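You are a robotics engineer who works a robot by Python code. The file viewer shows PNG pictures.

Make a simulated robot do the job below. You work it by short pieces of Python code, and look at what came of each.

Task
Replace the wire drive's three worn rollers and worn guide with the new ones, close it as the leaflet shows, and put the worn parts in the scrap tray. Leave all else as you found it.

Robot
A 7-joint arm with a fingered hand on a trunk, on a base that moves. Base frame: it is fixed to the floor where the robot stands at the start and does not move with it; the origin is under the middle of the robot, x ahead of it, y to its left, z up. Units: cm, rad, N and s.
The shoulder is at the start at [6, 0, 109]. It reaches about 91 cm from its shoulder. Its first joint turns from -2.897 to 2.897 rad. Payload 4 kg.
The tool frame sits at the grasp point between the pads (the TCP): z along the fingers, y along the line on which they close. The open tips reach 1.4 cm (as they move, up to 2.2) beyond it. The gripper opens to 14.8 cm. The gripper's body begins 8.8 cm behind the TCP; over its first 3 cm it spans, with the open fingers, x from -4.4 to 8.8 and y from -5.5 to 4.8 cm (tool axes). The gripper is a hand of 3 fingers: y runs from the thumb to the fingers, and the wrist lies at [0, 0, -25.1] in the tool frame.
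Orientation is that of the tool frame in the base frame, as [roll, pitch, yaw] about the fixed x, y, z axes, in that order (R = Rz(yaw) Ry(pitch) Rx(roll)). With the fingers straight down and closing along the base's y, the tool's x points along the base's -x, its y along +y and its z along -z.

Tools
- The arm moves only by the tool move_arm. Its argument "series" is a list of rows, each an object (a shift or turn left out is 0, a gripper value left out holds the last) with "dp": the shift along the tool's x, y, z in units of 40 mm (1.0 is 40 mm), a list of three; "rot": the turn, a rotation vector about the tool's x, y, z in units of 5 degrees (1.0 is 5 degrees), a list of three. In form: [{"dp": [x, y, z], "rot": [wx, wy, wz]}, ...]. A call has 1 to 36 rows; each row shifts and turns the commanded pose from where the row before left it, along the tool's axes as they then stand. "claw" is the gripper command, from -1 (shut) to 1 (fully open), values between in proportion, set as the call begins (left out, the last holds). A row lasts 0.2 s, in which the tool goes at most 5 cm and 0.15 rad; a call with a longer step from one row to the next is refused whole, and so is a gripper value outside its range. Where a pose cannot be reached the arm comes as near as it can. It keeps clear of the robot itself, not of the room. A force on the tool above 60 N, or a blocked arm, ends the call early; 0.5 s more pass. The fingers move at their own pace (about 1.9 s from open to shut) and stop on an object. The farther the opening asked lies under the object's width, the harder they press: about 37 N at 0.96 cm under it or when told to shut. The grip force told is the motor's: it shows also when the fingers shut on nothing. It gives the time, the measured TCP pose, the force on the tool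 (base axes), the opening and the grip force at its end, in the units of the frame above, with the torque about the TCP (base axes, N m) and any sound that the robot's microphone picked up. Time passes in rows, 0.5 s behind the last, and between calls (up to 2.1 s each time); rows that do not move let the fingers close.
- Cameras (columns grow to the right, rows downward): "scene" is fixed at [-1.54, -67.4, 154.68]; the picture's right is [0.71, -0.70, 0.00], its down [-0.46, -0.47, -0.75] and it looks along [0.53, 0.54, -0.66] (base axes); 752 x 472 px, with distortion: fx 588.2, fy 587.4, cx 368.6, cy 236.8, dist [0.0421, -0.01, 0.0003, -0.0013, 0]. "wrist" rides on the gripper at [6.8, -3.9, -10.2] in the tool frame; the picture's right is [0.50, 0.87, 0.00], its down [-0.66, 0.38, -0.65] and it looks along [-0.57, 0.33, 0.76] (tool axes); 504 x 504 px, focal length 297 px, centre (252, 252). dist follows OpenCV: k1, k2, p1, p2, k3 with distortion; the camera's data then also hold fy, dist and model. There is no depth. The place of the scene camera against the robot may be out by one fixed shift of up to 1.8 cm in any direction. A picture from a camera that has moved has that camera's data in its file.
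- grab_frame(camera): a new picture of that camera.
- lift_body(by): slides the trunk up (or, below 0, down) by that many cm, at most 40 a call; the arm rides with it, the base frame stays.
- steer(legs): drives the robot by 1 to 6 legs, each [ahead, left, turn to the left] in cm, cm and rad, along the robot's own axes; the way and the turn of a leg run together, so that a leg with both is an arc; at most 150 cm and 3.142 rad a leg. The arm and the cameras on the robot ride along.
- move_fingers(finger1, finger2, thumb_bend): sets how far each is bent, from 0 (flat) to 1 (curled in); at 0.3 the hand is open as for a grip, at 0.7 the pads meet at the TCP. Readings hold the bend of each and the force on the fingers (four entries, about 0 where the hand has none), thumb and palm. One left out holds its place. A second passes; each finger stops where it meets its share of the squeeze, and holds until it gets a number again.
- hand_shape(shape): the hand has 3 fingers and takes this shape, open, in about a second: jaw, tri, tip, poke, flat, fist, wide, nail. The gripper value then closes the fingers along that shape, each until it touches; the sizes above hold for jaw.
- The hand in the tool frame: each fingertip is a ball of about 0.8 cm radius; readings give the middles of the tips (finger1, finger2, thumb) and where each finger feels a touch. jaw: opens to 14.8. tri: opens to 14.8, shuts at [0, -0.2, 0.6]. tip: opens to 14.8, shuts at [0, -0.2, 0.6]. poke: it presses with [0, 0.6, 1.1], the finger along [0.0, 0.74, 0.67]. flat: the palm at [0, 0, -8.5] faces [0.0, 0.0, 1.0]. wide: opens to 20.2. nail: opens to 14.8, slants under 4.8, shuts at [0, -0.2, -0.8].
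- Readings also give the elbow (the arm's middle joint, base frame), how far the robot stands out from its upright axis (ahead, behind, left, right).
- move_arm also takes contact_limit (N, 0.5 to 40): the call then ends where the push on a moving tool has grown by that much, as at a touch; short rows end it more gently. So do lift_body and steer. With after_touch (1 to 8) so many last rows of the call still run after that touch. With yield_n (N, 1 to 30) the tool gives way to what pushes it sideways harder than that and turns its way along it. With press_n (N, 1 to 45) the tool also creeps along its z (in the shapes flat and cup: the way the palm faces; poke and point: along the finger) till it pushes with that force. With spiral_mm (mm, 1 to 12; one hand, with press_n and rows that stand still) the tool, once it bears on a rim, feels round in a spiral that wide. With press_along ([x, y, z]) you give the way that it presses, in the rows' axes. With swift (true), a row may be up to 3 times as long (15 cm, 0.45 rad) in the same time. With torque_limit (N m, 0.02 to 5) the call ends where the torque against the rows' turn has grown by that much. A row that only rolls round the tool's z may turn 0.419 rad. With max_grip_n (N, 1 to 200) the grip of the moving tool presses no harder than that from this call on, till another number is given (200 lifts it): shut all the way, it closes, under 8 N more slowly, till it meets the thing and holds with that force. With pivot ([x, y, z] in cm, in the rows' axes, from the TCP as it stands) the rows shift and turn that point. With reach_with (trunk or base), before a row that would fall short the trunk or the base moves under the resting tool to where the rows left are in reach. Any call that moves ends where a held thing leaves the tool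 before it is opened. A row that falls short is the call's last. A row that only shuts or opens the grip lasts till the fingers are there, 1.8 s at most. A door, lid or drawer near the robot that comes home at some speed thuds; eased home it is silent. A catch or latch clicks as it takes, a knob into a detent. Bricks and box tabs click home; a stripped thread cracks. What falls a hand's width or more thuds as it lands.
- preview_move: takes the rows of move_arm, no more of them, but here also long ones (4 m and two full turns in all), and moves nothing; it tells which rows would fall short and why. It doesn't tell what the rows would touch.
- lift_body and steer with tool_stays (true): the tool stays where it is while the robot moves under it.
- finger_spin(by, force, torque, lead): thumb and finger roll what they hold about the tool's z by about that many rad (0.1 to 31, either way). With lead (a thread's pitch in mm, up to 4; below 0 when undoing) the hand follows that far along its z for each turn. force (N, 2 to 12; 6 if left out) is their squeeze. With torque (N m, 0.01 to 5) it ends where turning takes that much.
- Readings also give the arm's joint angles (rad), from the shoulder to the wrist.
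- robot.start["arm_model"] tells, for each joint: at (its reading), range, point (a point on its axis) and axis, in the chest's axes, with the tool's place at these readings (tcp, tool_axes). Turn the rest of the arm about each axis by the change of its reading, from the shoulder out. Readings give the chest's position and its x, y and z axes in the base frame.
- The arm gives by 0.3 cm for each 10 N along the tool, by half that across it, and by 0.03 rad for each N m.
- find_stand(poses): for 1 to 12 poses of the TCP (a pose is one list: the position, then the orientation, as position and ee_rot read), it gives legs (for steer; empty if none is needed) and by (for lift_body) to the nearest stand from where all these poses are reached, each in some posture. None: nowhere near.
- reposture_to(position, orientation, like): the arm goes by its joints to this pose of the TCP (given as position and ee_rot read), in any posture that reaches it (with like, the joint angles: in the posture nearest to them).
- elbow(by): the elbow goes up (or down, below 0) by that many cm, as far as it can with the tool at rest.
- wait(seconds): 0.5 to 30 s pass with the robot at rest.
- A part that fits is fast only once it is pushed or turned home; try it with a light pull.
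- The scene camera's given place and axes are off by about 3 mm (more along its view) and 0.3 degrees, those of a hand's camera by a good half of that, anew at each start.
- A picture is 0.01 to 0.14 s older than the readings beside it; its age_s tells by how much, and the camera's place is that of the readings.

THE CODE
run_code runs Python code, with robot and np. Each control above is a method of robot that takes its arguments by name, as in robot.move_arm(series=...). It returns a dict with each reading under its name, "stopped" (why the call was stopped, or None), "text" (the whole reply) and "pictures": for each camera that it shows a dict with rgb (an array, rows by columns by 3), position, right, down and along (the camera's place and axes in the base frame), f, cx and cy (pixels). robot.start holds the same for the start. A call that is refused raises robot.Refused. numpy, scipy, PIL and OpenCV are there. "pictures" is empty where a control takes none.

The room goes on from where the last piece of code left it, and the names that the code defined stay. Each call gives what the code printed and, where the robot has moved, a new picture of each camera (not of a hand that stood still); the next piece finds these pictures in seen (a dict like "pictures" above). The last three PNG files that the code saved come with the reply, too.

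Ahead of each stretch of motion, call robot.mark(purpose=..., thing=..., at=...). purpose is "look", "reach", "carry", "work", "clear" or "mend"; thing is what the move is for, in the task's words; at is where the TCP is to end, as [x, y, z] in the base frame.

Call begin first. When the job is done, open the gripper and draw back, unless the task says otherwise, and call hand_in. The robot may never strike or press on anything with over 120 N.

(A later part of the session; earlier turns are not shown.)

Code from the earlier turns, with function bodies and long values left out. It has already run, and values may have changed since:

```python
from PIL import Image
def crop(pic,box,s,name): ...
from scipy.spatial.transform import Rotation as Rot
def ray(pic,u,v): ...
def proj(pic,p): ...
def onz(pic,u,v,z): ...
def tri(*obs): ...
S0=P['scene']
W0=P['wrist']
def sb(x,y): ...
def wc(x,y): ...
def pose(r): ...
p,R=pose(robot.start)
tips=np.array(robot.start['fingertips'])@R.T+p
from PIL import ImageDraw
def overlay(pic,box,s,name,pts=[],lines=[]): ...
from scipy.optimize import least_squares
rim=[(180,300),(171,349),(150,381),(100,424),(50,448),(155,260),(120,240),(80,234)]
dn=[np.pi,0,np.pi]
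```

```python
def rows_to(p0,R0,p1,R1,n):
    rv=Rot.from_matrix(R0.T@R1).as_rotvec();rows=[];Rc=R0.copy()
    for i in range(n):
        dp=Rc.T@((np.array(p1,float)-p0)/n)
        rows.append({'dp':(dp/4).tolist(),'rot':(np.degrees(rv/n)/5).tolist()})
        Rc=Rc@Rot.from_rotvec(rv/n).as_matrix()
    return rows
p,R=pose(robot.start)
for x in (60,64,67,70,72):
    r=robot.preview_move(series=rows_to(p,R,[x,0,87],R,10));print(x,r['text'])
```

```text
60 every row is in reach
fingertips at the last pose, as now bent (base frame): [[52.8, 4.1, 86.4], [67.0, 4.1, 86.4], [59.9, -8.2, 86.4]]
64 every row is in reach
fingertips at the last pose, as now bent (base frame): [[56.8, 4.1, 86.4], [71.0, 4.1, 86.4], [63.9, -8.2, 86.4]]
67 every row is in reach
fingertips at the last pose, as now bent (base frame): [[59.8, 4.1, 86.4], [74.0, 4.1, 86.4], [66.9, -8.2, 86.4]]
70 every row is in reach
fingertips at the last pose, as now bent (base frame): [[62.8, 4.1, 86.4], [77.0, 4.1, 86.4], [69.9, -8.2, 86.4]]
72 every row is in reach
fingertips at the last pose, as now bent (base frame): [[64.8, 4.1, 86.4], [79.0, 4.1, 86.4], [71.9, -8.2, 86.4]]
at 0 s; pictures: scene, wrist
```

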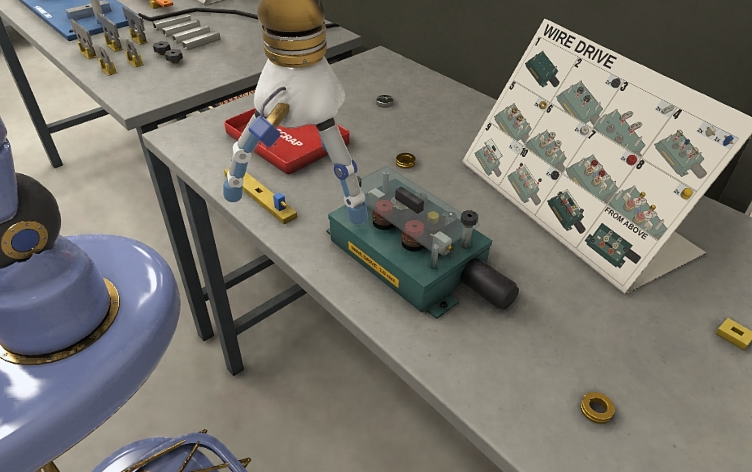

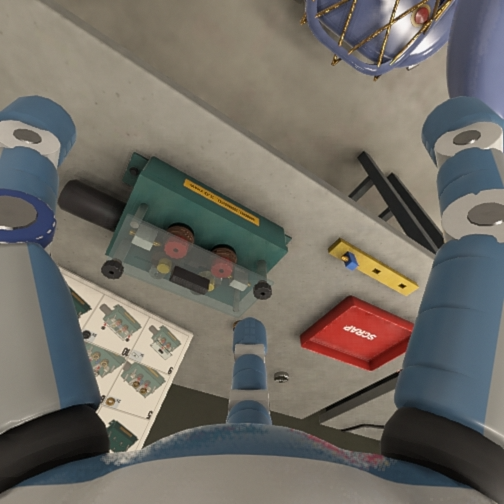

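```python
robot.mark(purpose='reach',thing='right cover nut of the wire drive',at=[45.6,-28.2,113.6])
r=robot.steer(legs=[[13.5,-5,0]]);print(r['text'])
W1=robot.grab_frame(camera='wrist')['pictures']['wrist'];S1=robot.grab_frame(camera='scene')['pictures']['scene']
crop(W1,(60,60,460,420),3.5,'a.png')
```

```text
t: 1.8
position: [45.69, -28.39, 113.63]
ee_rot: [-3.141, 0.0, 3.141]
force: [0.1, 0.2, -0.2]
moment: [0.01, 0.03, 0.02]
gripper_width: 14.8
finger_force: 0.1
shape: jaw
bend: [0.3, 0.3, 0.3]
finger forces: [0.1, 0.1, 0.0, 0.1, 0.0, 0.0]
fingertips: [[7.03, 4.06, 0.59], [-7.09, 4.07, 0.63], [0.0, -8.18, 0.58]]
joint angles: [-0.047, -0.044, -0.749, 1.841, -0.031, 1.333, -2.265]
elbow: [20.49, -7.62, 142.52]
trunk travel left (down, up): [-52.5, 6.5]
robot x, y, heading: [13.26, -5.05, -0.003]
stands out: [40.3, 32.2, 31.1, 32.3]
chest position: [13.6, -5.07, 108.99]
chest axes: [[1.0, -0.0001, -0.0003], [0.0001, 1.0, 0.0], [0.0003, 0.0, 1.0]]
at 2 s; pictures: scene, wrist, a.png
```

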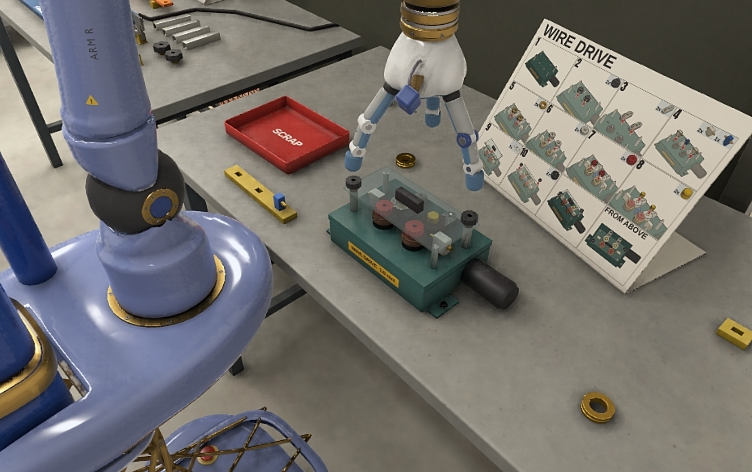

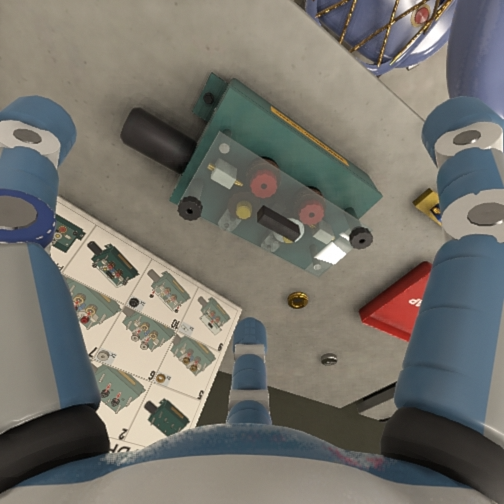

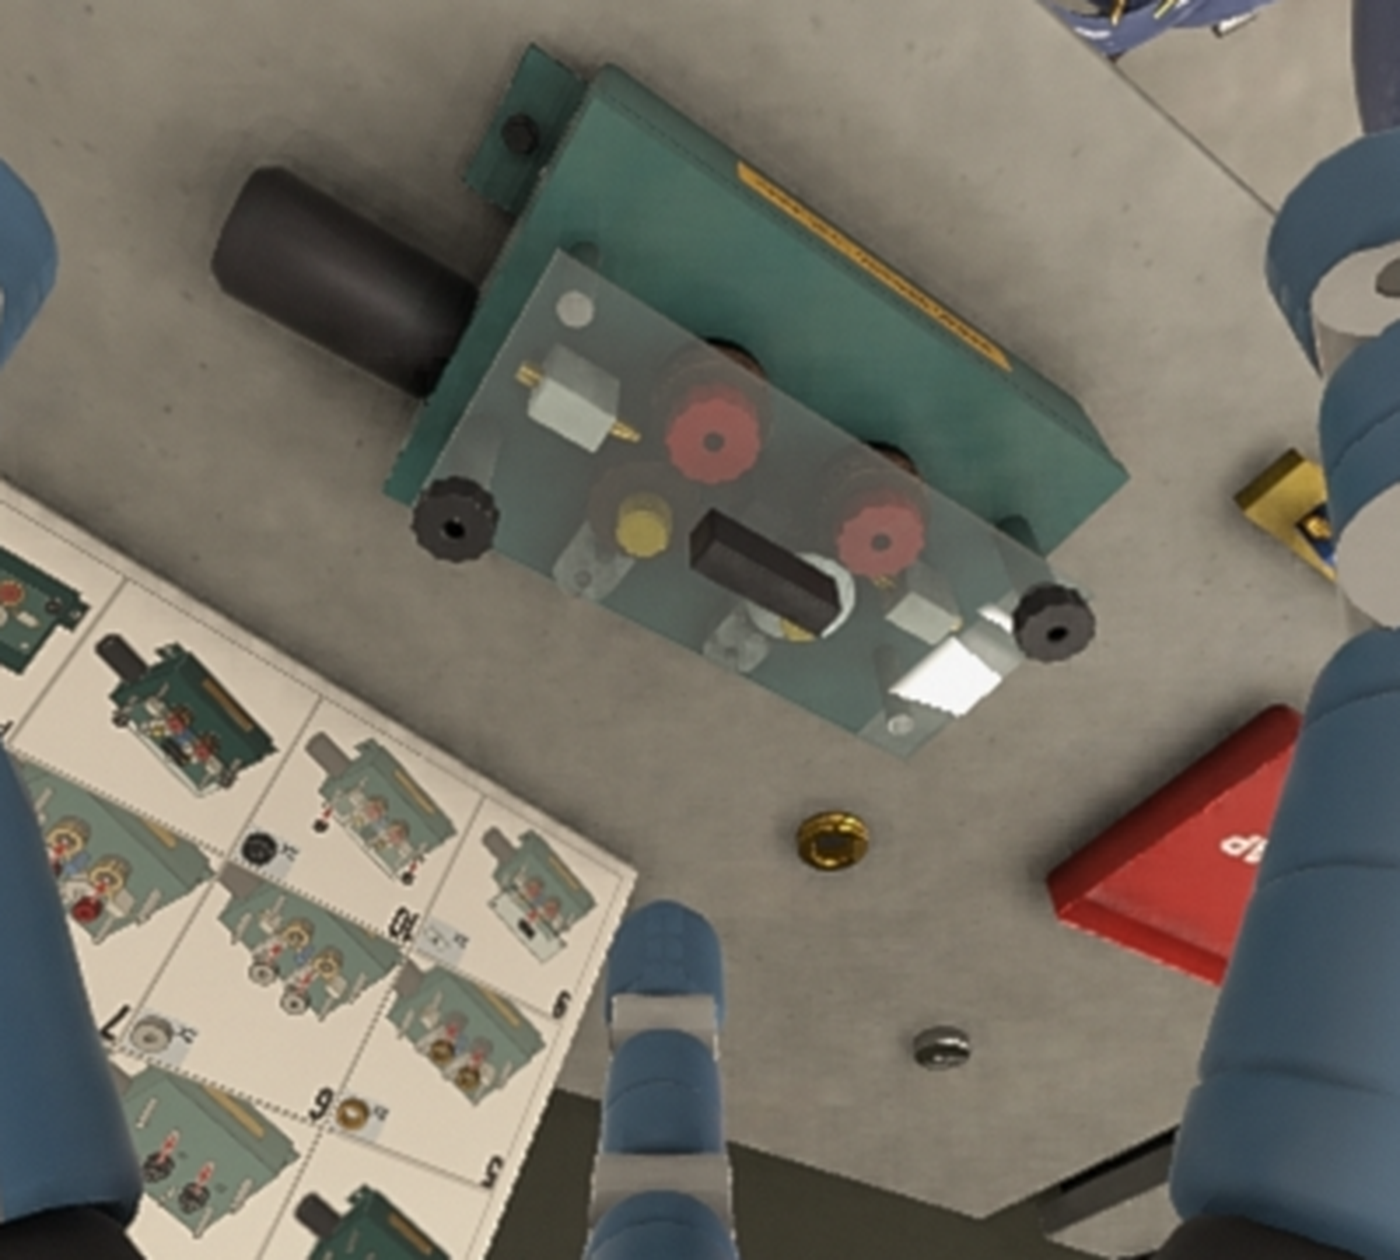

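```python
def w1(x,y):return (W1,60+x/3.5-0.5,60+y/3.5-0.5)
def s1(u,v):return (S1,u,v)
M={'nutR':[wc(251,498),w1(454,528),sb(958,452)],
'nutL':[wc(780,573),w1(1057,633),None],
'redR':[wc(475,420),w1(714,441),sb(627,515)],
'redL':[wc(634,493),w1(880,542),sb(447,391)],
'yelR':[wc(431,482),w1(641,531),sb(740,450)],
'postNR':[wc(333,329),w1(575,309),sb(755,640)],
'postFL':[wc(686,628),w1(900,724),sb(456,197)],
'cNL':[wc(866,420),w1(1130,477),sb(110,445)],
'cFR':[wc(230,435),w1(383,490),sb(1095,603)],
'foot':[wc(330,80),w1(532,45),sb(760,1060)],
'leaf':[wc(537,712),w1(637,875),sb(915,125)],
'steel':[wc(845,862),w1(942,1047),(S0,385,100.5)],
}
X={}
for k,v in M.items():
    X[k],e=tri(v[0],v[1]);print(k,X[k],e)
def shifted(pic,d):
    q=dict(pic);q['position']=np.array(pic['position'])+d;return q
def res(d):
    s=shifted(S0,d);return np.concatenate([proj(s,X[k])-np.array(v[2][1:]) for k,v in M.items() if v[2] and k!='steel'])
o=least_squares(res,np.zeros(3));print(o.x,o.fun.round(1));SD=o.x
crop(S1,(320,150,500,320),7,'a.png')
crop(W1,(160,120,390,290),6,'b.png')
```

```text
nutR [ 57.23 -29.31  96.97] [0.0, 0.0]
nutL [ 51.1  -10.6   96.97] [0.0, 0.0]
redR [ 51.87 -23.27  94.5 ] [0.01, 0.01]
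redL [ 52.25 -16.54  94.57] [0.0, 0.0]
yelR [ 56.06 -23.58  94.22] [0.03, 0.03]
postNR [ 50.18 -28.92  94.79] [0.03, 0.03]
postFL [ 58.39 -10.95  94.82] [0.03, 0.03]
cNL [47.23 -8.47 90.65] [0.12, 0.12]
cFR [ 61.3  -31.49  90.68] [0.02, 0.02]
foot [ 46.88 -32.86  85.24] [0.0, 0.0]
leaf [82.96 -9.39 84.48] [0.2, 0.2]
steel [88.51 18.42 85.13] [0.07, 0.07]
[ 0.53134382  0.0453541  -2.37177828] [-0.2 -0.5 -0.2 -0.7 -0.  -1.   0.4  0.3 -0.5  0.   0.3 -0.1 -0.2  0.2
 -0.4  0.1 -0.4  0.3  1.6  1.7]
at 2 s; pictures: a.png, b.png
```

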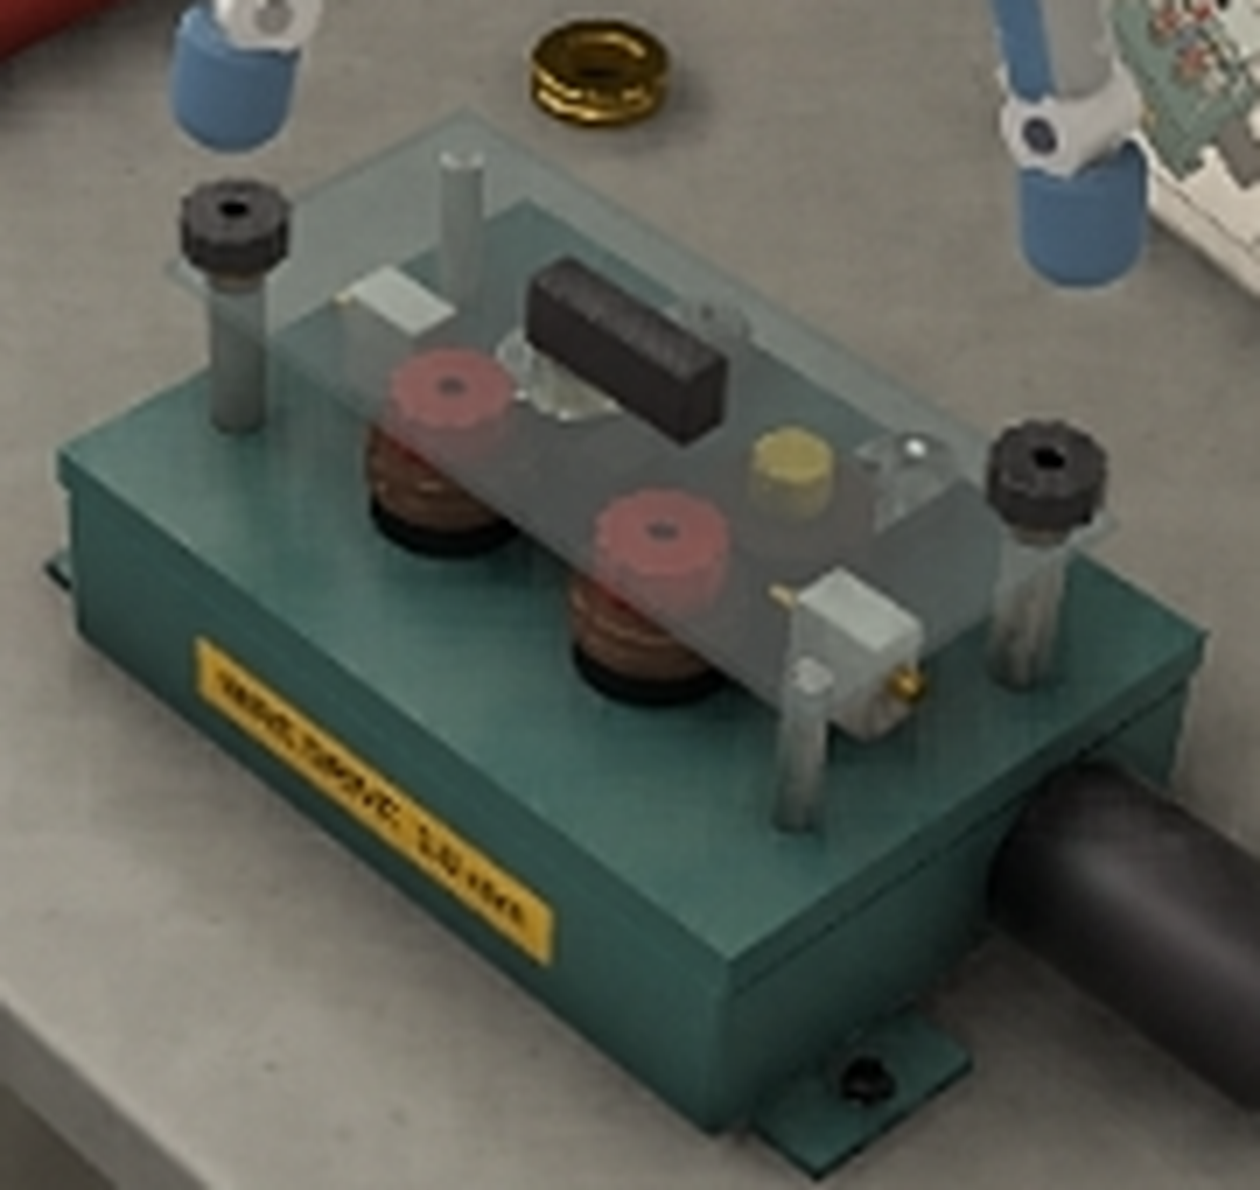

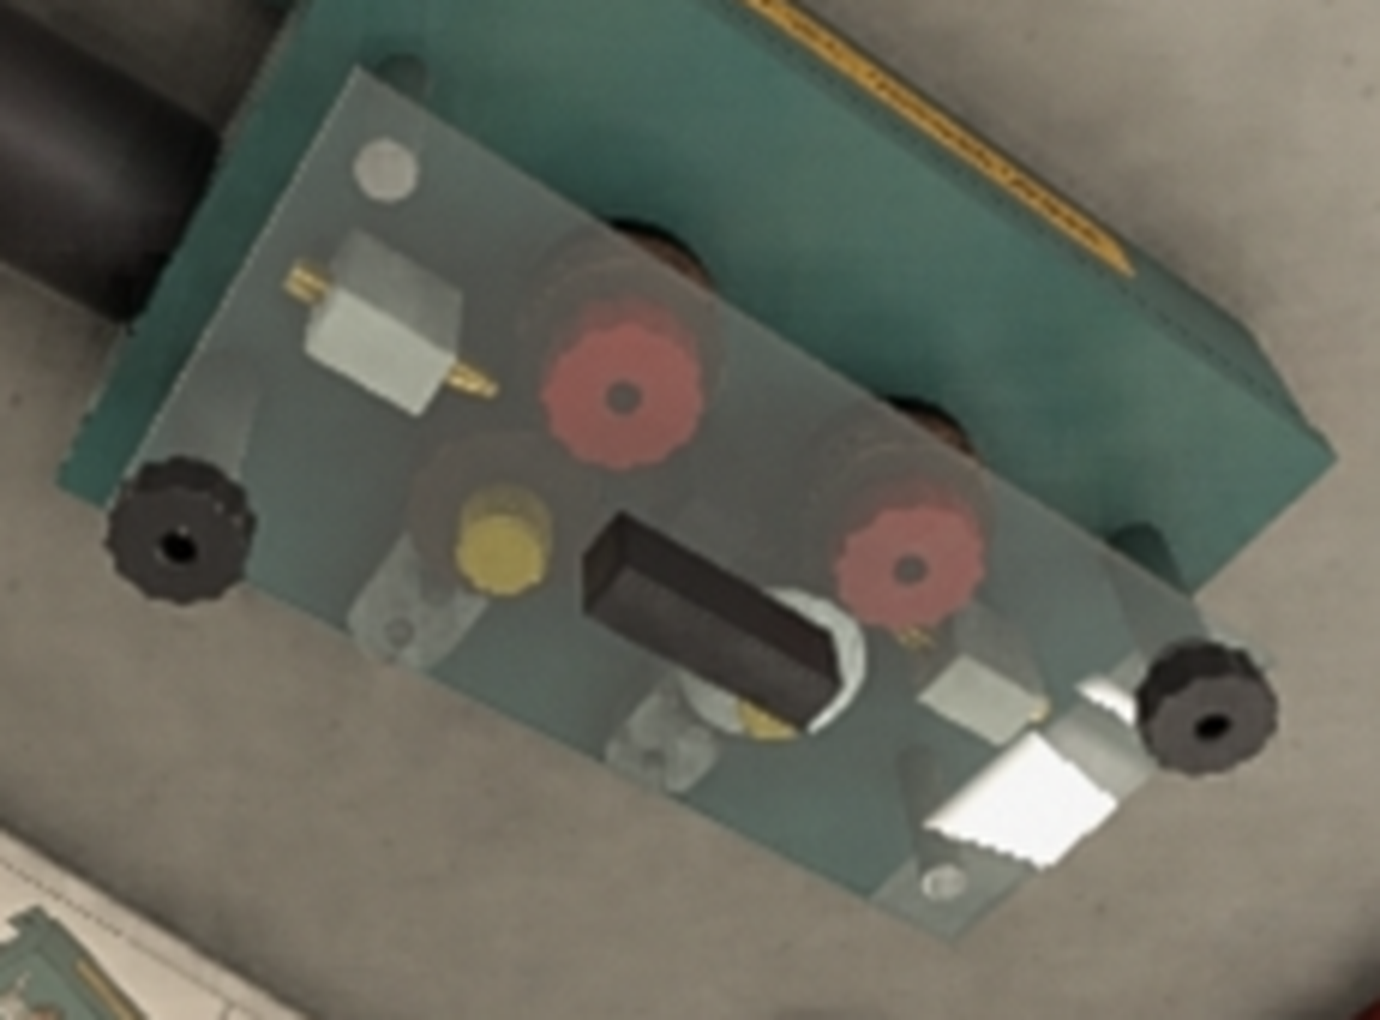

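```python
RD=np.diag([-1.,1,-1])
def Rof(psi,tilt=(0,0,0)): return Rot.from_rotvec(tilt).as_matrix()@RD@Rot.from_euler('z',psi,degrees=True).as_matrix()
ST={'r':r,'psi':0.0}
LOG=[]
def upd(r,show=True):
    ST['r']=r;p,R=pose(r)
    tilt=tilt_of(R);M_=RD.T@Rot.from_rotvec(tilt).as_matrix().T@R
    a=np.degrees(np.arctan2(M_[1,0],M_[0,0]));ST['psi']=a+360*round((ST.get('psi_exp',ST['psi'])-a)/360);ST['psi_exp']=ST['psi']
    LOG.append(r)
    if show:
        extra=[l for l in r['text'].split('\n') if l.split(':')[0] not in ('t','position','ee_rot','force','moment','gripper_width','finger_force','shape','bend','finger forces','fingertips','joint angles','elbow','trunk travel left (down, up)','robot x, y, heading','stands out','chest position','chest axes')]
        print('t',r['t'],'p',r['position'],'psi %.1f'%ST['psi'],'tilt',np.degrees(tilt[:2]).round(1),'F',r['force'],'M',r['moment'],'w',r['gripper_width'],'gf',r['finger_force'],'ff',r['finger forces'],'\n  tips',r['fingertips'],'bend',r['bend'],'J',r['joint angles'],'stop',r['stopped'],extra)
    return r
def tilt_of(R):
    z=R[:,2];a=np.cross([0,0,-1.],z);s=np.linalg.norm(a)
    return a/s*np.arcsin(min(s,1)) if s>1e-9 else np.zeros(3)
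def cur(): return pose(ST['r'])
def claw(w): return float(np.clip(w/7.4-1,-1,1))
def curve(pts,rad):
    pts=[np.array(q,float) for q in pts];out=[pts[0]]
    for i in range(1,len(pts)-1):
        a,b,c=pts[i-1],pts[i],pts[i+1];la=np.linalg.norm(b-a);lc=np.linalg.norm(c-b)
        if la<1e-6 or lc<1e-6: continue
        s=b+(a-b)/la*min(rad,la*(0.5 if i>1 else 0.6));e=b+(c-b)/lc*min(rad,lc*(0.5 if i<len(pts)-2 else 0.6))
        for t in np.linspace(0,1,12): out.append((1-t)**2*s+2*t*(1-t)*b+t*t*e)
    out.append(pts[-1]);return np.array(out)
def plan(wps,psi=None,tilt=(0,0,0),v=4.0,rad=4,rw=(0,1),nmin=1):
    p0,R0=cur();psi0=ST['psi'];t0=tilt_of(R0)
    if psi is None: psi=psi0
    C=curve([p0]+list(wps),rad);s=np.r_[0,np.cumsum(np.linalg.norm(np.diff(C,axis=0),axis=1))];L=s[-1]
    for n in range(nmin,80):
        w=np.minimum(1,np.minimum(np.arange(n)+1,n-np.arange(n))/2.5);f=np.r_[0,np.cumsum(w)]/w.sum()
        Ps=np.stack([np.interp(f*L,s,C[:,k]) for k in range(3)],1) if L>1e-9 else np.tile(p0,(n+1,1))
        g=np.clip((f-rw[0])/(rw[1]-rw[0]),0,1)
        Rs=[Rof(psi0+(psi-psi0)*x,t0+(np.array(tilt)-t0)*x) for x in g]
        rows=[];ok=True
        for i in range(n):
            dp=Rs[i].T@(Ps[i+1]-Ps[i]);rv=Rot.from_matrix(Rs[i].T@Rs[i+1]).as_rotvec()
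            if np.linalg.norm(dp)>v or np.linalg.norm(rv)>0.147: ok=False;break
            rows.append({'dp':(dp/4).tolist(),'rot':(np.degrees(rv)/5).tolist()})
        if ok: return rows,psi
    raise Exception('no plan')
def go(wps,psi=None,tilt=(0,0,0),w=None,v=4.0,rad=4,rw=(0,1),nmin=1,hold=0,**kw):
    if np.ndim(wps[0])==0: wps=[wps]
    rows,psi=plan(wps,psi,tilt,v,rad,rw,nmin);rows+=[{'dp':[0,0,0]}]*hold
    if w is not None: kw['claw']=claw(w)
    assert len(rows)<=36,len(rows)
    ST['psi_exp']=psi
    return upd(robot.move_arm(series=rows,**kw))
PICS={'W0':W0,'W1':W1}
def snap(name):
    W=robot.grab_frame(camera='wrist')['pictures']['wrist'];W['tcp']=cur();PICS[name]=W
    S=shifted(robot.grab_frame(camera='scene')['pictures']['scene'],SD);PICS['S'+name]=S
    return W,S
W0['tcp']=pose(robot.start);W1['tcp']=pose(r)
upd(r,False)
robot.mark(purpose='reach',thing='right cover nut',at=[57.2,-29.3,101.5])
upd(robot.hand_shape(shape='tip'))
go([[55,-29.2,107],[57.23,-29.31,101.5]],psi=120,w=4.4)
W2,S2=snap('W2')
overlay(W2,(0,0,504,504),2.6,'a.png',[X[k] for k in X])
```

```text
t 2.7 p [45.54, -28.44, 113.53] psi 0.0 tilt [-0.  0.] F [-0.3, 0.0, -0.5] M [-0.01, 0.0, -0.02] w 14.8 gf 0.1 ff [0.1, 0.0, 0.0, 0.1, 0.0, 0.1] 
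  tips [[7.03, 4.06, 0.59], [-7.09, 4.07, 0.63], [0.0, -8.18, 0.58]] bend [0.3, 0.3, 0.3] J [-0.047, -0.044, -0.749, 1.841, -0.031, 1.333, -2.265] stop None []
t 6.4 p [57.35, -29.1, 101.47] psi 120.1 tilt [0.1 0. ] F [-0.5, -0.7, 0.2] M [0.0, 0.02, 0.0] w 4.4 gf 0.0 ff [0.0, 0.0, 0.0, 0.1, 0.0, 0.0] 
  tips [[2.52, 1.46, 0.57], [-2.59, 1.5, 0.63], [-0.07, -3.01, 0.65]] bend [0.58, 0.58, 0.58] J [-0.117, 0.489, -0.902, 1.738, 0.422, 1.124, -0.391] stop None ["joints allow a turn about the tool's z of: [4.014, -2.967]"]
at 6 s; pictures: scene, wrist, a.png
```

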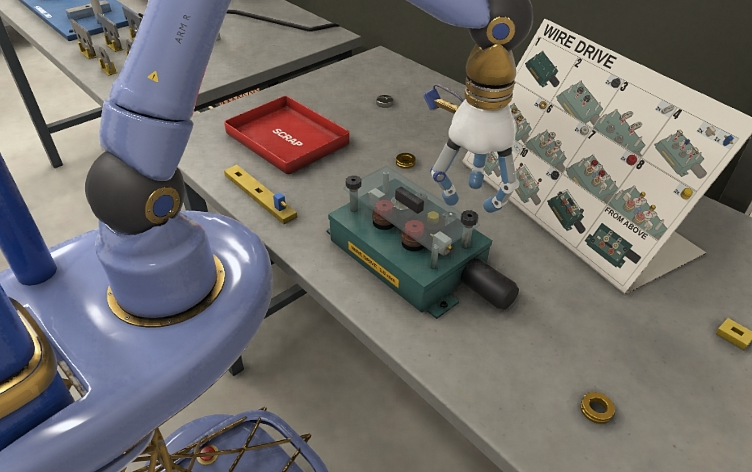

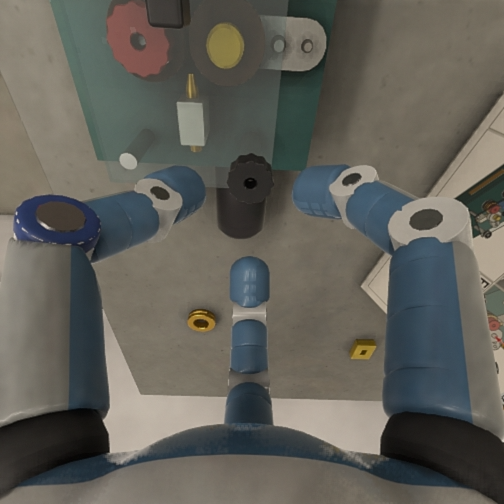

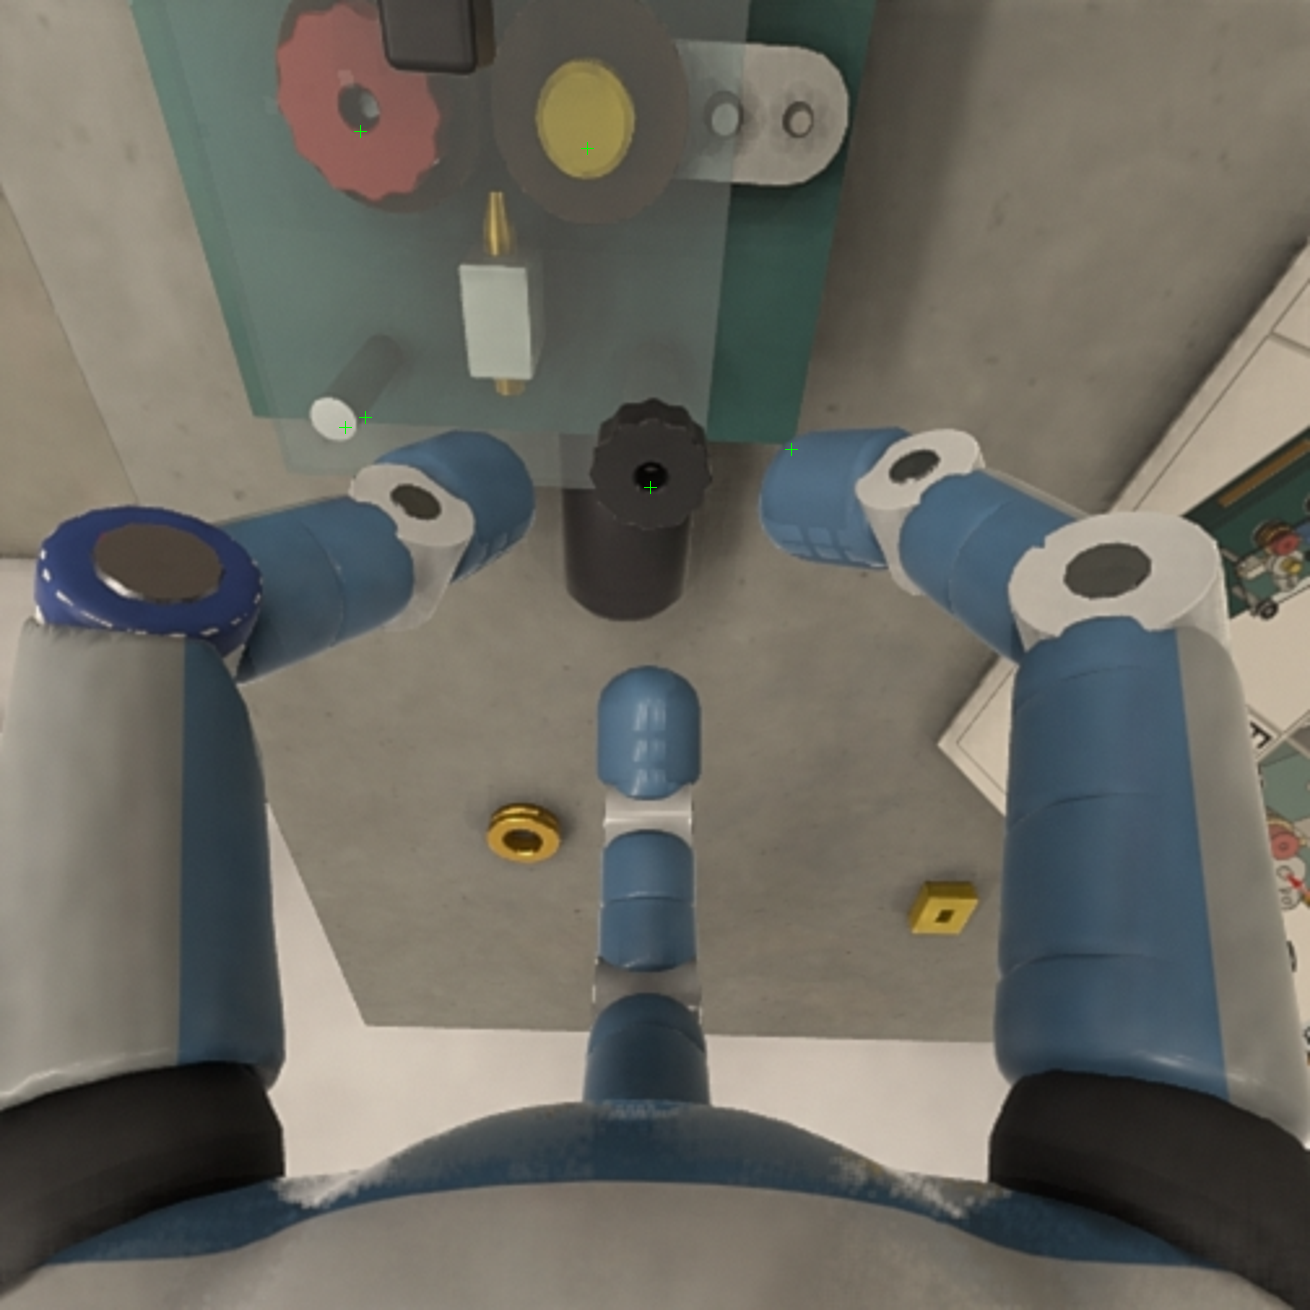

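```python
OBS={}  # name -> list of (picname,u,v)
def add(name,pn,u,v): OBS.setdefault(name,[]).append((pn,float(u),float(v)))
for k,v in M.items():
    add(k,'W0',*v[0][1:]);add(k,'W1',*v[1][1:])
    if v[2]: add(k,'S',*v[2][1:])
del OBS['leaf']
f26=lambda x,y:(x/2.6-0.5,y/2.6-0.5)
for k,xy in {'nutR':(650,476),'redR':(358,105),'postNR':(333,418),'cFR':(796,443),'brass2':(523,840)}.items(): add(k,'W2',*f26(*xy))
add('brass2','S',560+231/6-.5,290+692/6-.5)
add('nutL','S',320+234/7-.5,150+208/7-.5)
add('cNR','W2',*f26(253,415));add('cNR','S',320+728/7-.5,150+958/7-.5)
def Rcam(pic): return np.stack([pic['right'],pic['down'],pic['along']],1)
def adj(pic,dt,dr,dtw=np.zeros(3),drw=np.zeros(3)):
    q=dict(pic);Rc=Rcam(pic);U,_,Vt=np.linalg.svd(Rc);Rc=U@Vt
    q['position']=np.array(pic['position'])+Rc@dt+dtw
    Rn=Rot.from_rotvec(drw).as_matrix()@Rc@Rot.from_rotvec(dr).as_matrix()
    q['right'],q['down'],q['along']=Rn.T;return q
CAL={'m':np.zeros(6),'s':np.zeros(6)}
EXTRA=[]
def BA(show=True):
    names=[k for k in OBS if len(OBS[k])>=2];pn=sorted({o[0] for k in names for o in OBS[k]}-{'S'})
    Sb=shifted(S0,SD)
    def cams(x):
        c={'S':adj(Sb,x[6:9],x[9:12])}
        for i,n in enumerate(pn): c[n]=adj(PICS[n],x[:3],x[3:6],x[12+6*i:15+6*i],x[15+6*i:18+6*i])
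        return c
    n0=12+6*len(pn);c=cams(np.zeros(n0))
    x0=np.r_[np.zeros(n0),np.concatenate([tri(*[(c[o[0]],o[1],o[2]) for o in OBS[k]])[0] for k in names])]
    sig=np.r_[[.15]*3,[.003]*3,[1.5]*3,[.006]*3,([.06]*3+[.0015]*3)*len(pn)]
    def f(x):
        c=cams(x);rr=[x[:n0]/sig]
        for j,k in enumerate(names):
            for o in OBS[k]: rr.append((proj(c[o[0]],x[n0+3*j:n0+3*j+3])-o[1:])/0.5)
        for e in EXTRA: rr.append(np.atleast_1d(e(x,c,{k:x[n0+3*j:n0+3*j+3] for j,k in enumerate(names)})))
        return np.concatenate(rr)
    o=least_squares(f,x0,loss='soft_l1',f_scale=1.5);x=o.x;c=cams(x)
    CAL['m']=x[:6];CAL['s']=x[6:12];CAL['c']=c
    for j,k in enumerate(names):
        X[k]=x[n0+3*j:n0+3*j+3]
        if show: print(k,X[k].round(2),[(ob[0],round(float(np.linalg.norm(proj(c[ob[0]],X[k])-ob[1:])),1)) for ob in OBS[k]])
    print('mount',x[:6].round(4),'scene',x[6:12].round(4))
    if show:
        for i,n in enumerate(pn): print(n,x[12+6*i:18+6*i].round(3))
BA()
def cw(W): return adj(W,CAL['m'][:3],CAL['m'][3:])
def cs(S): return adj(S,CAL['s'][:3],CAL['s'][3:])
p,R=cur();tips=np.array(ST['r']['fingertips'])@R.T+p
def circ(c,r,n=48): 
    a=np.linspace(0,2*np.pi,n);return np.array(c)+r*np.stack([np.cos(a),np.sin(a),0*a],1)
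def ball(pic,c,r):
    d=np.array(c)-pic['position'];d/=np.linalg.norm(d);e=np.cross(d,[0,0,1.]);e/=np.linalg.norm(e);g=np.cross(d,e)
    a=np.linspace(0,2*np.pi,40)[:,None];return np.array(c)+r*(np.cos(a)*e+np.sin(a)*g)
overlay(cw(W2),(130,120,380,330),5.5,'a.png',tips,[ball(W2,t,0.8) for t in tips]+[circ(X['nutR'],1.3)])
print(W2['position'],p+R@np.array([6.8,-3.9,-10.2]))
```

```text
nutR [ 57.31 -29.12  97.19] [('W0', 0.3), ('W1', 0.1), ('S', 0.1), ('W2', 0.1)]
nutL [ 51.19 -10.5   97.19] [('W0', 0.3), ('W1', 0.2), ('S', 0.1)]
redR [ 52.03 -23.07  94.63] [('W0', 0.4), ('W1', 0.2), ('S', 0.1), ('W2', 0.1)]
redL [ 52.38 -16.38  94.73] [('W0', 0.4), ('W1', 0.0), ('S', 0.4)]
yelR [ 56.02 -23.43  94.64] [('W0', 0.2), ('W1', 0.2), ('S', 0.2)]
postNR [ 50.2  -28.75  95.19] [('W0', 0.4), ('W1', 0.3), ('S', 0.5), ('W2', 0.2)]
postFL [ 58.42 -10.85  95.12] [('W0', 0.1), ('W1', 0.1), ('S', 0.2)]
cNL [47.33 -8.42 91.04] [('W0', 1.0), ('W1', 0.4), ('S', 0.2)]
cFR [ 61.4  -31.31  91.  ] [('W0', 0.4), ('W1', 0.4), ('S', 0.1), ('W2', 0.4)]
foot [ 47.02 -32.64  85.61] [('W0', 0.2), ('W1', 0.1), ('S', 0.1)]
steel [88.53 18.49 85.61] [('W0', 0.2), ('W1', 0.2), ('S', 0.2)]
brass2 [ 50.02 -57.04  86.25] [('W2', 0.1), ('S', 0.1)]
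cNR [ 46.15 -30.47  91.07] [('W2', 0.0), ('S', 0.0)]
mount [ 0.0875  0.0891  0.0793 -0.0041 -0.0002 -0.0017] scene [-8.440e-02 -6.778e-01  3.457e-01 -3.200e-03  4.000e-04  2.100e-03]
W0 [ 0.008 -0.005  0.016  0.    -0.001 -0.   ]
W1 [-0.01   0.018  0.008  0.    -0.     0.   ]
W2 [ 0.001 -0.013 -0.025  0.     0.     0.   ]
[ 57.42 -21.32 111.74] [ 57.38571749 -21.28687885 111.68977799]
at 6 s; pictures: a.png
```

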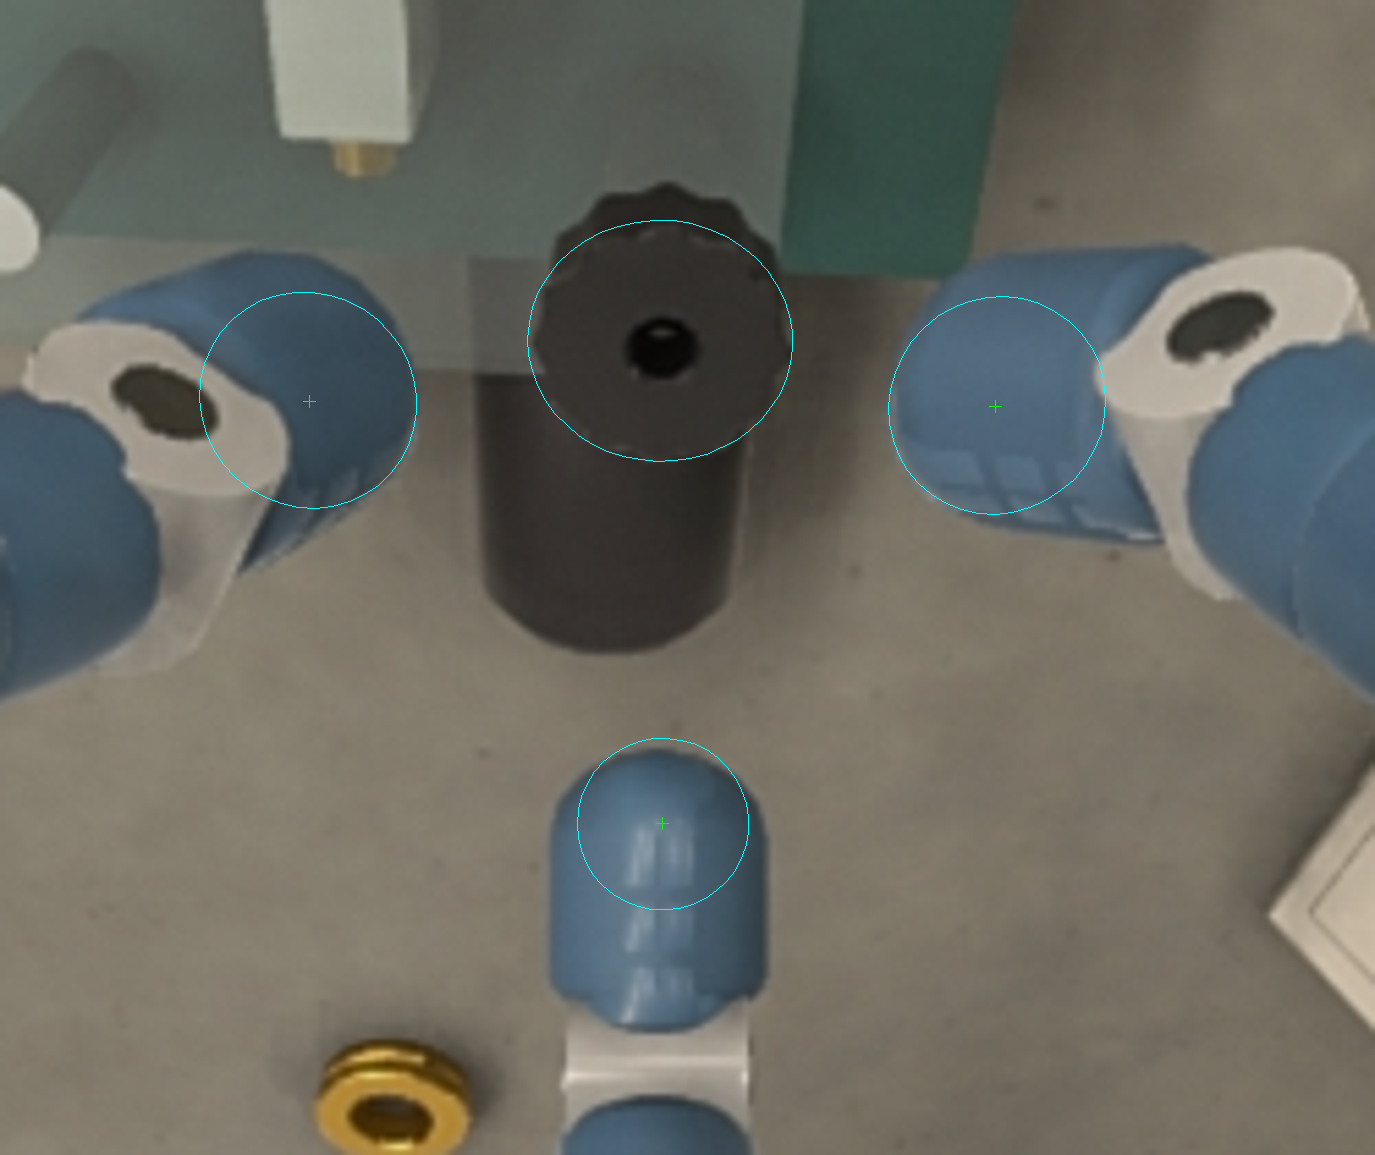

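```python
robot.mark(purpose='reach',thing='right cover nut',at=[57.31,-29.12,97.3])
go([57.31,-29.12,97.3],w=3.5,v=1.5)
W3,S3=snap('W3')
robot.mark(purpose='work',thing='undo right cover nut',at=[57.31,-29.12,97.6])
upd(robot.finger_spin(by=-6.3,lead=-1.25,force=6))
W4,S4=snap('W4')
overlay(cw(W3),(130,120,380,370),4,'a.png',[],[circ(X['nutR'],1.25)])
overlay(cw(W4),(130,120,380,370),4,'b.png',[],[circ(X['nutR'],1.25)])
crop(S4,(420,170,520,260),8,'c.png')
```

```text
t 7.7 p [57.12, -29.15, 98.16] psi 120.2 tilt [-0.1 -0.2] F [-1.7, 2.4, 17.5] M [-0.02, -0.11, 0.0] w 3.33 gf 0.1 ff [9.6, 8.4, 0.0, 0.0, 0.0, 0.0] 
  tips [[1.29, 0.8, 0.08], [-1.17, 0.79, 0.15], [0.01, -2.53, 0.53]] bend [0.68, 0.69, 0.61] J [-0.086, 0.527, -0.862, 1.796, 0.464, 1.031, -0.431] stop None ['touch: [[1.09, 0.5, 1.02], [-0.9, 0.68, 0.98], -]', "joints allow a turn about the tool's z of: [4.014, -2.967]"]
t 10.8 p [57.23, -29.15, 98.78] psi 120.0 tilt [-0.3 -0.1] F [0.5, 0.4, 0.4] M [0.02, 0.0, 0.01] w 0.01 gf 6.5 ff [0.0, 0.0, 0.1, 0.0, 0.0, 0.0] 
  tips [[0.51, 0.54, 0.72], [-0.68, 0.39, 0.61], [-0.01, -0.57, 0.71]] bend [0.7, 0.7, 0.7] J [-0.099, 0.511, -0.871, 1.792, 0.447, 1.042, -0.414] stop the jaws are shut, and hold nothing ['mean force: [0.27, 0.3, 2.9]', 'fingers rolled: 0.0', 'strokes: 0', 'stopped: the jaws are shut, and hold nothing']
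at 11 s; pictures: scene, wrist, a.png, b.png, c.png
```

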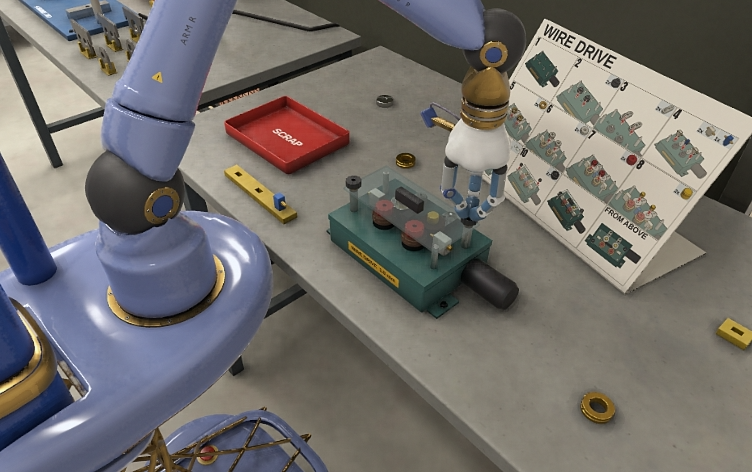

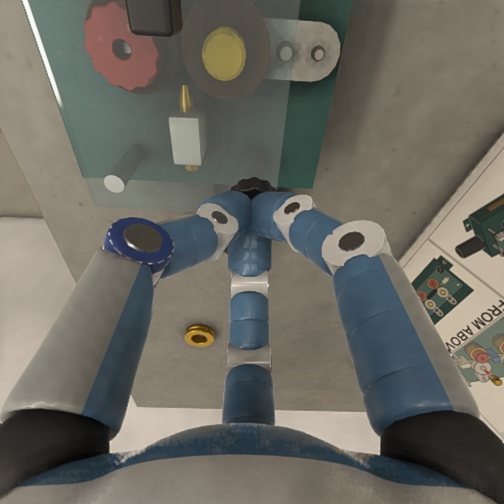

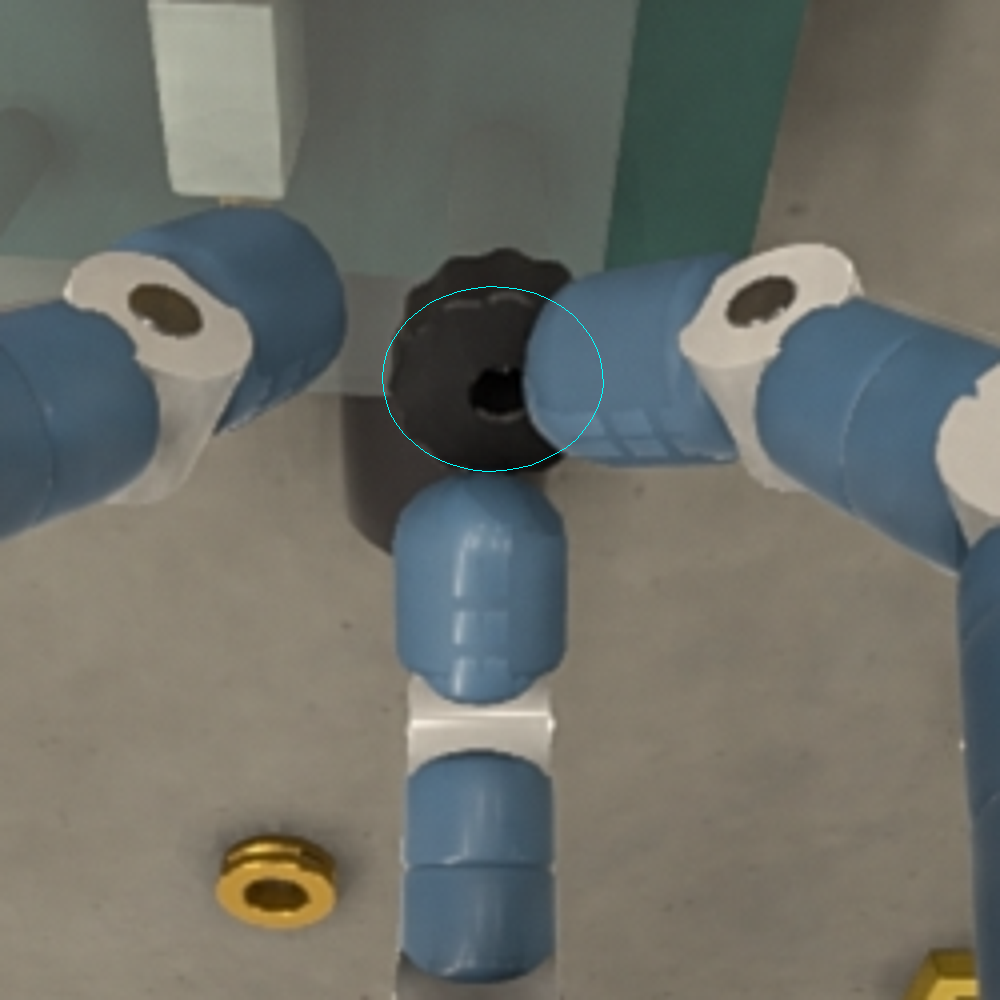

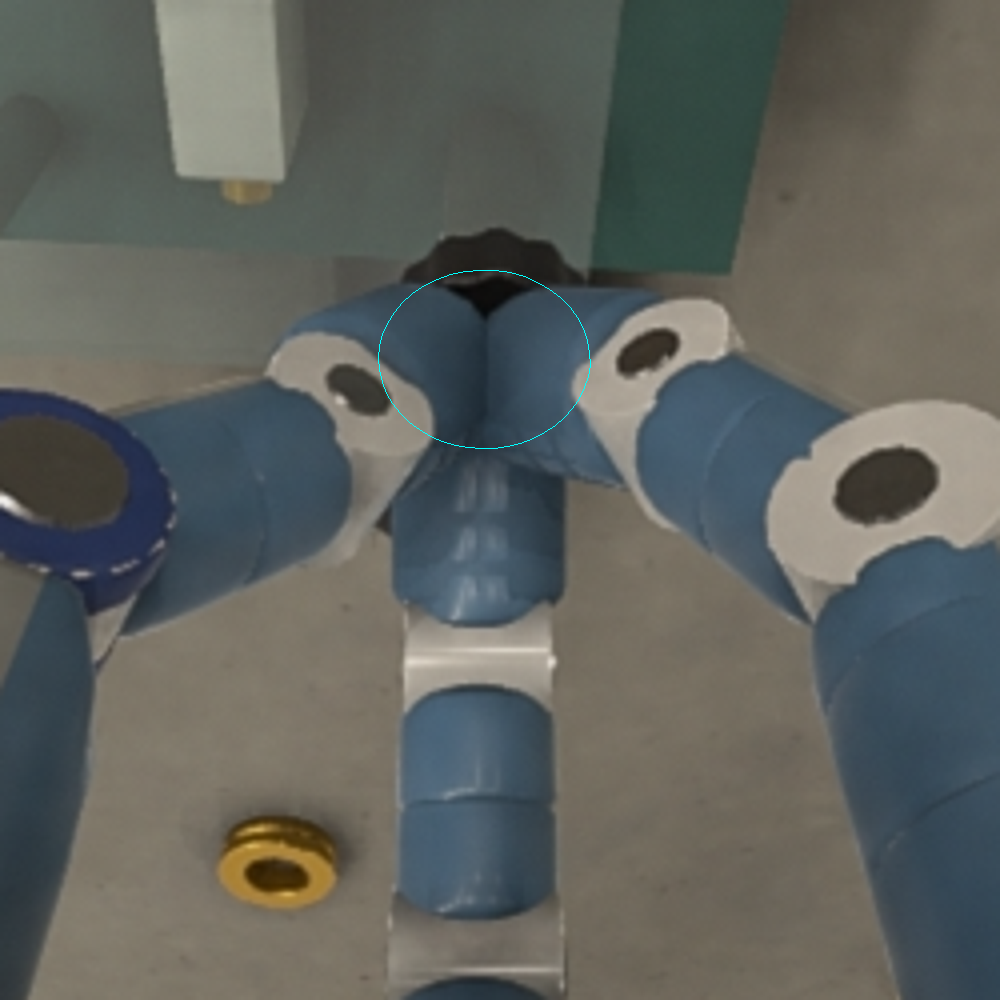

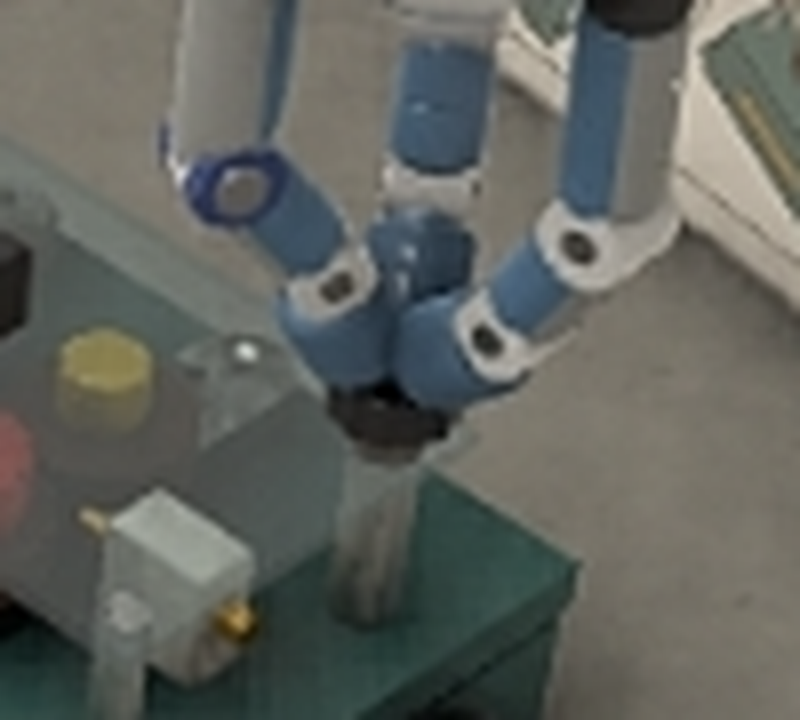

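```python
robot.mark(purpose='mend',thing='open the fingers and get round the right cover nut',at=[57.31,-29.12,97.3])
upd(robot.move_arm(series=[{'dp':[0,0,0]}],claw=claw(4.6)))
go([57.31,-29.12,97.3],v=1.0,contact_limit=4)
W3,S3=snap('W3')
overlay(cw(W3),(130,120,380,370),4,'a.png',[],[circ(X['nutR'],1.25)])
```

```text
t 11.8 p [57.24, -29.16, 98.78] psi 120.0 tilt [-0.3 -0.1] F [-0.5, -0.6, -0.3] M [-0.01, 0.0, -0.01] w 4.54 gf 0.1 ff [0.1, 0.0, 0.0, 0.0, 0.0, 0.0] 
  tips [[2.72, 1.57, 0.61], [-2.59, 1.46, 0.56], [0.03, -3.12, 0.54]] bend [0.58, 0.58, 0.58] J [-0.099, 0.511, -0.871, 1.792, 0.447, 1.042, -0.414] stop None ['mean force: [-0.12, -0.04, -0.14]', "joints allow a turn about the tool's z of: [4.014, -2.967]"]
t 13.1 p [57.2, -29.01, 97.33] psi 120.0 tilt [0.2 0.1] F [-0.2, 1.0, -0.7] M [0.01, 0.02, 0.02] w 4.58 gf 0.0 ff [0.0, 0.1, 0.0, 0.0, 0.1, 0.0] 
  tips [[2.72, 1.57, 0.61], [-2.69, 1.44, 0.65], [0.03, -3.12, 0.54]] bend [0.58, 0.58, 0.58] J [-0.079, 0.536, -0.846, 1.805, 0.471, 1.018, -0.433] stop None ["joints allow a turn about the tool's z of: [4.014, -2.967]"]
at 13 s; pictures: scene, wrist, a.png
```

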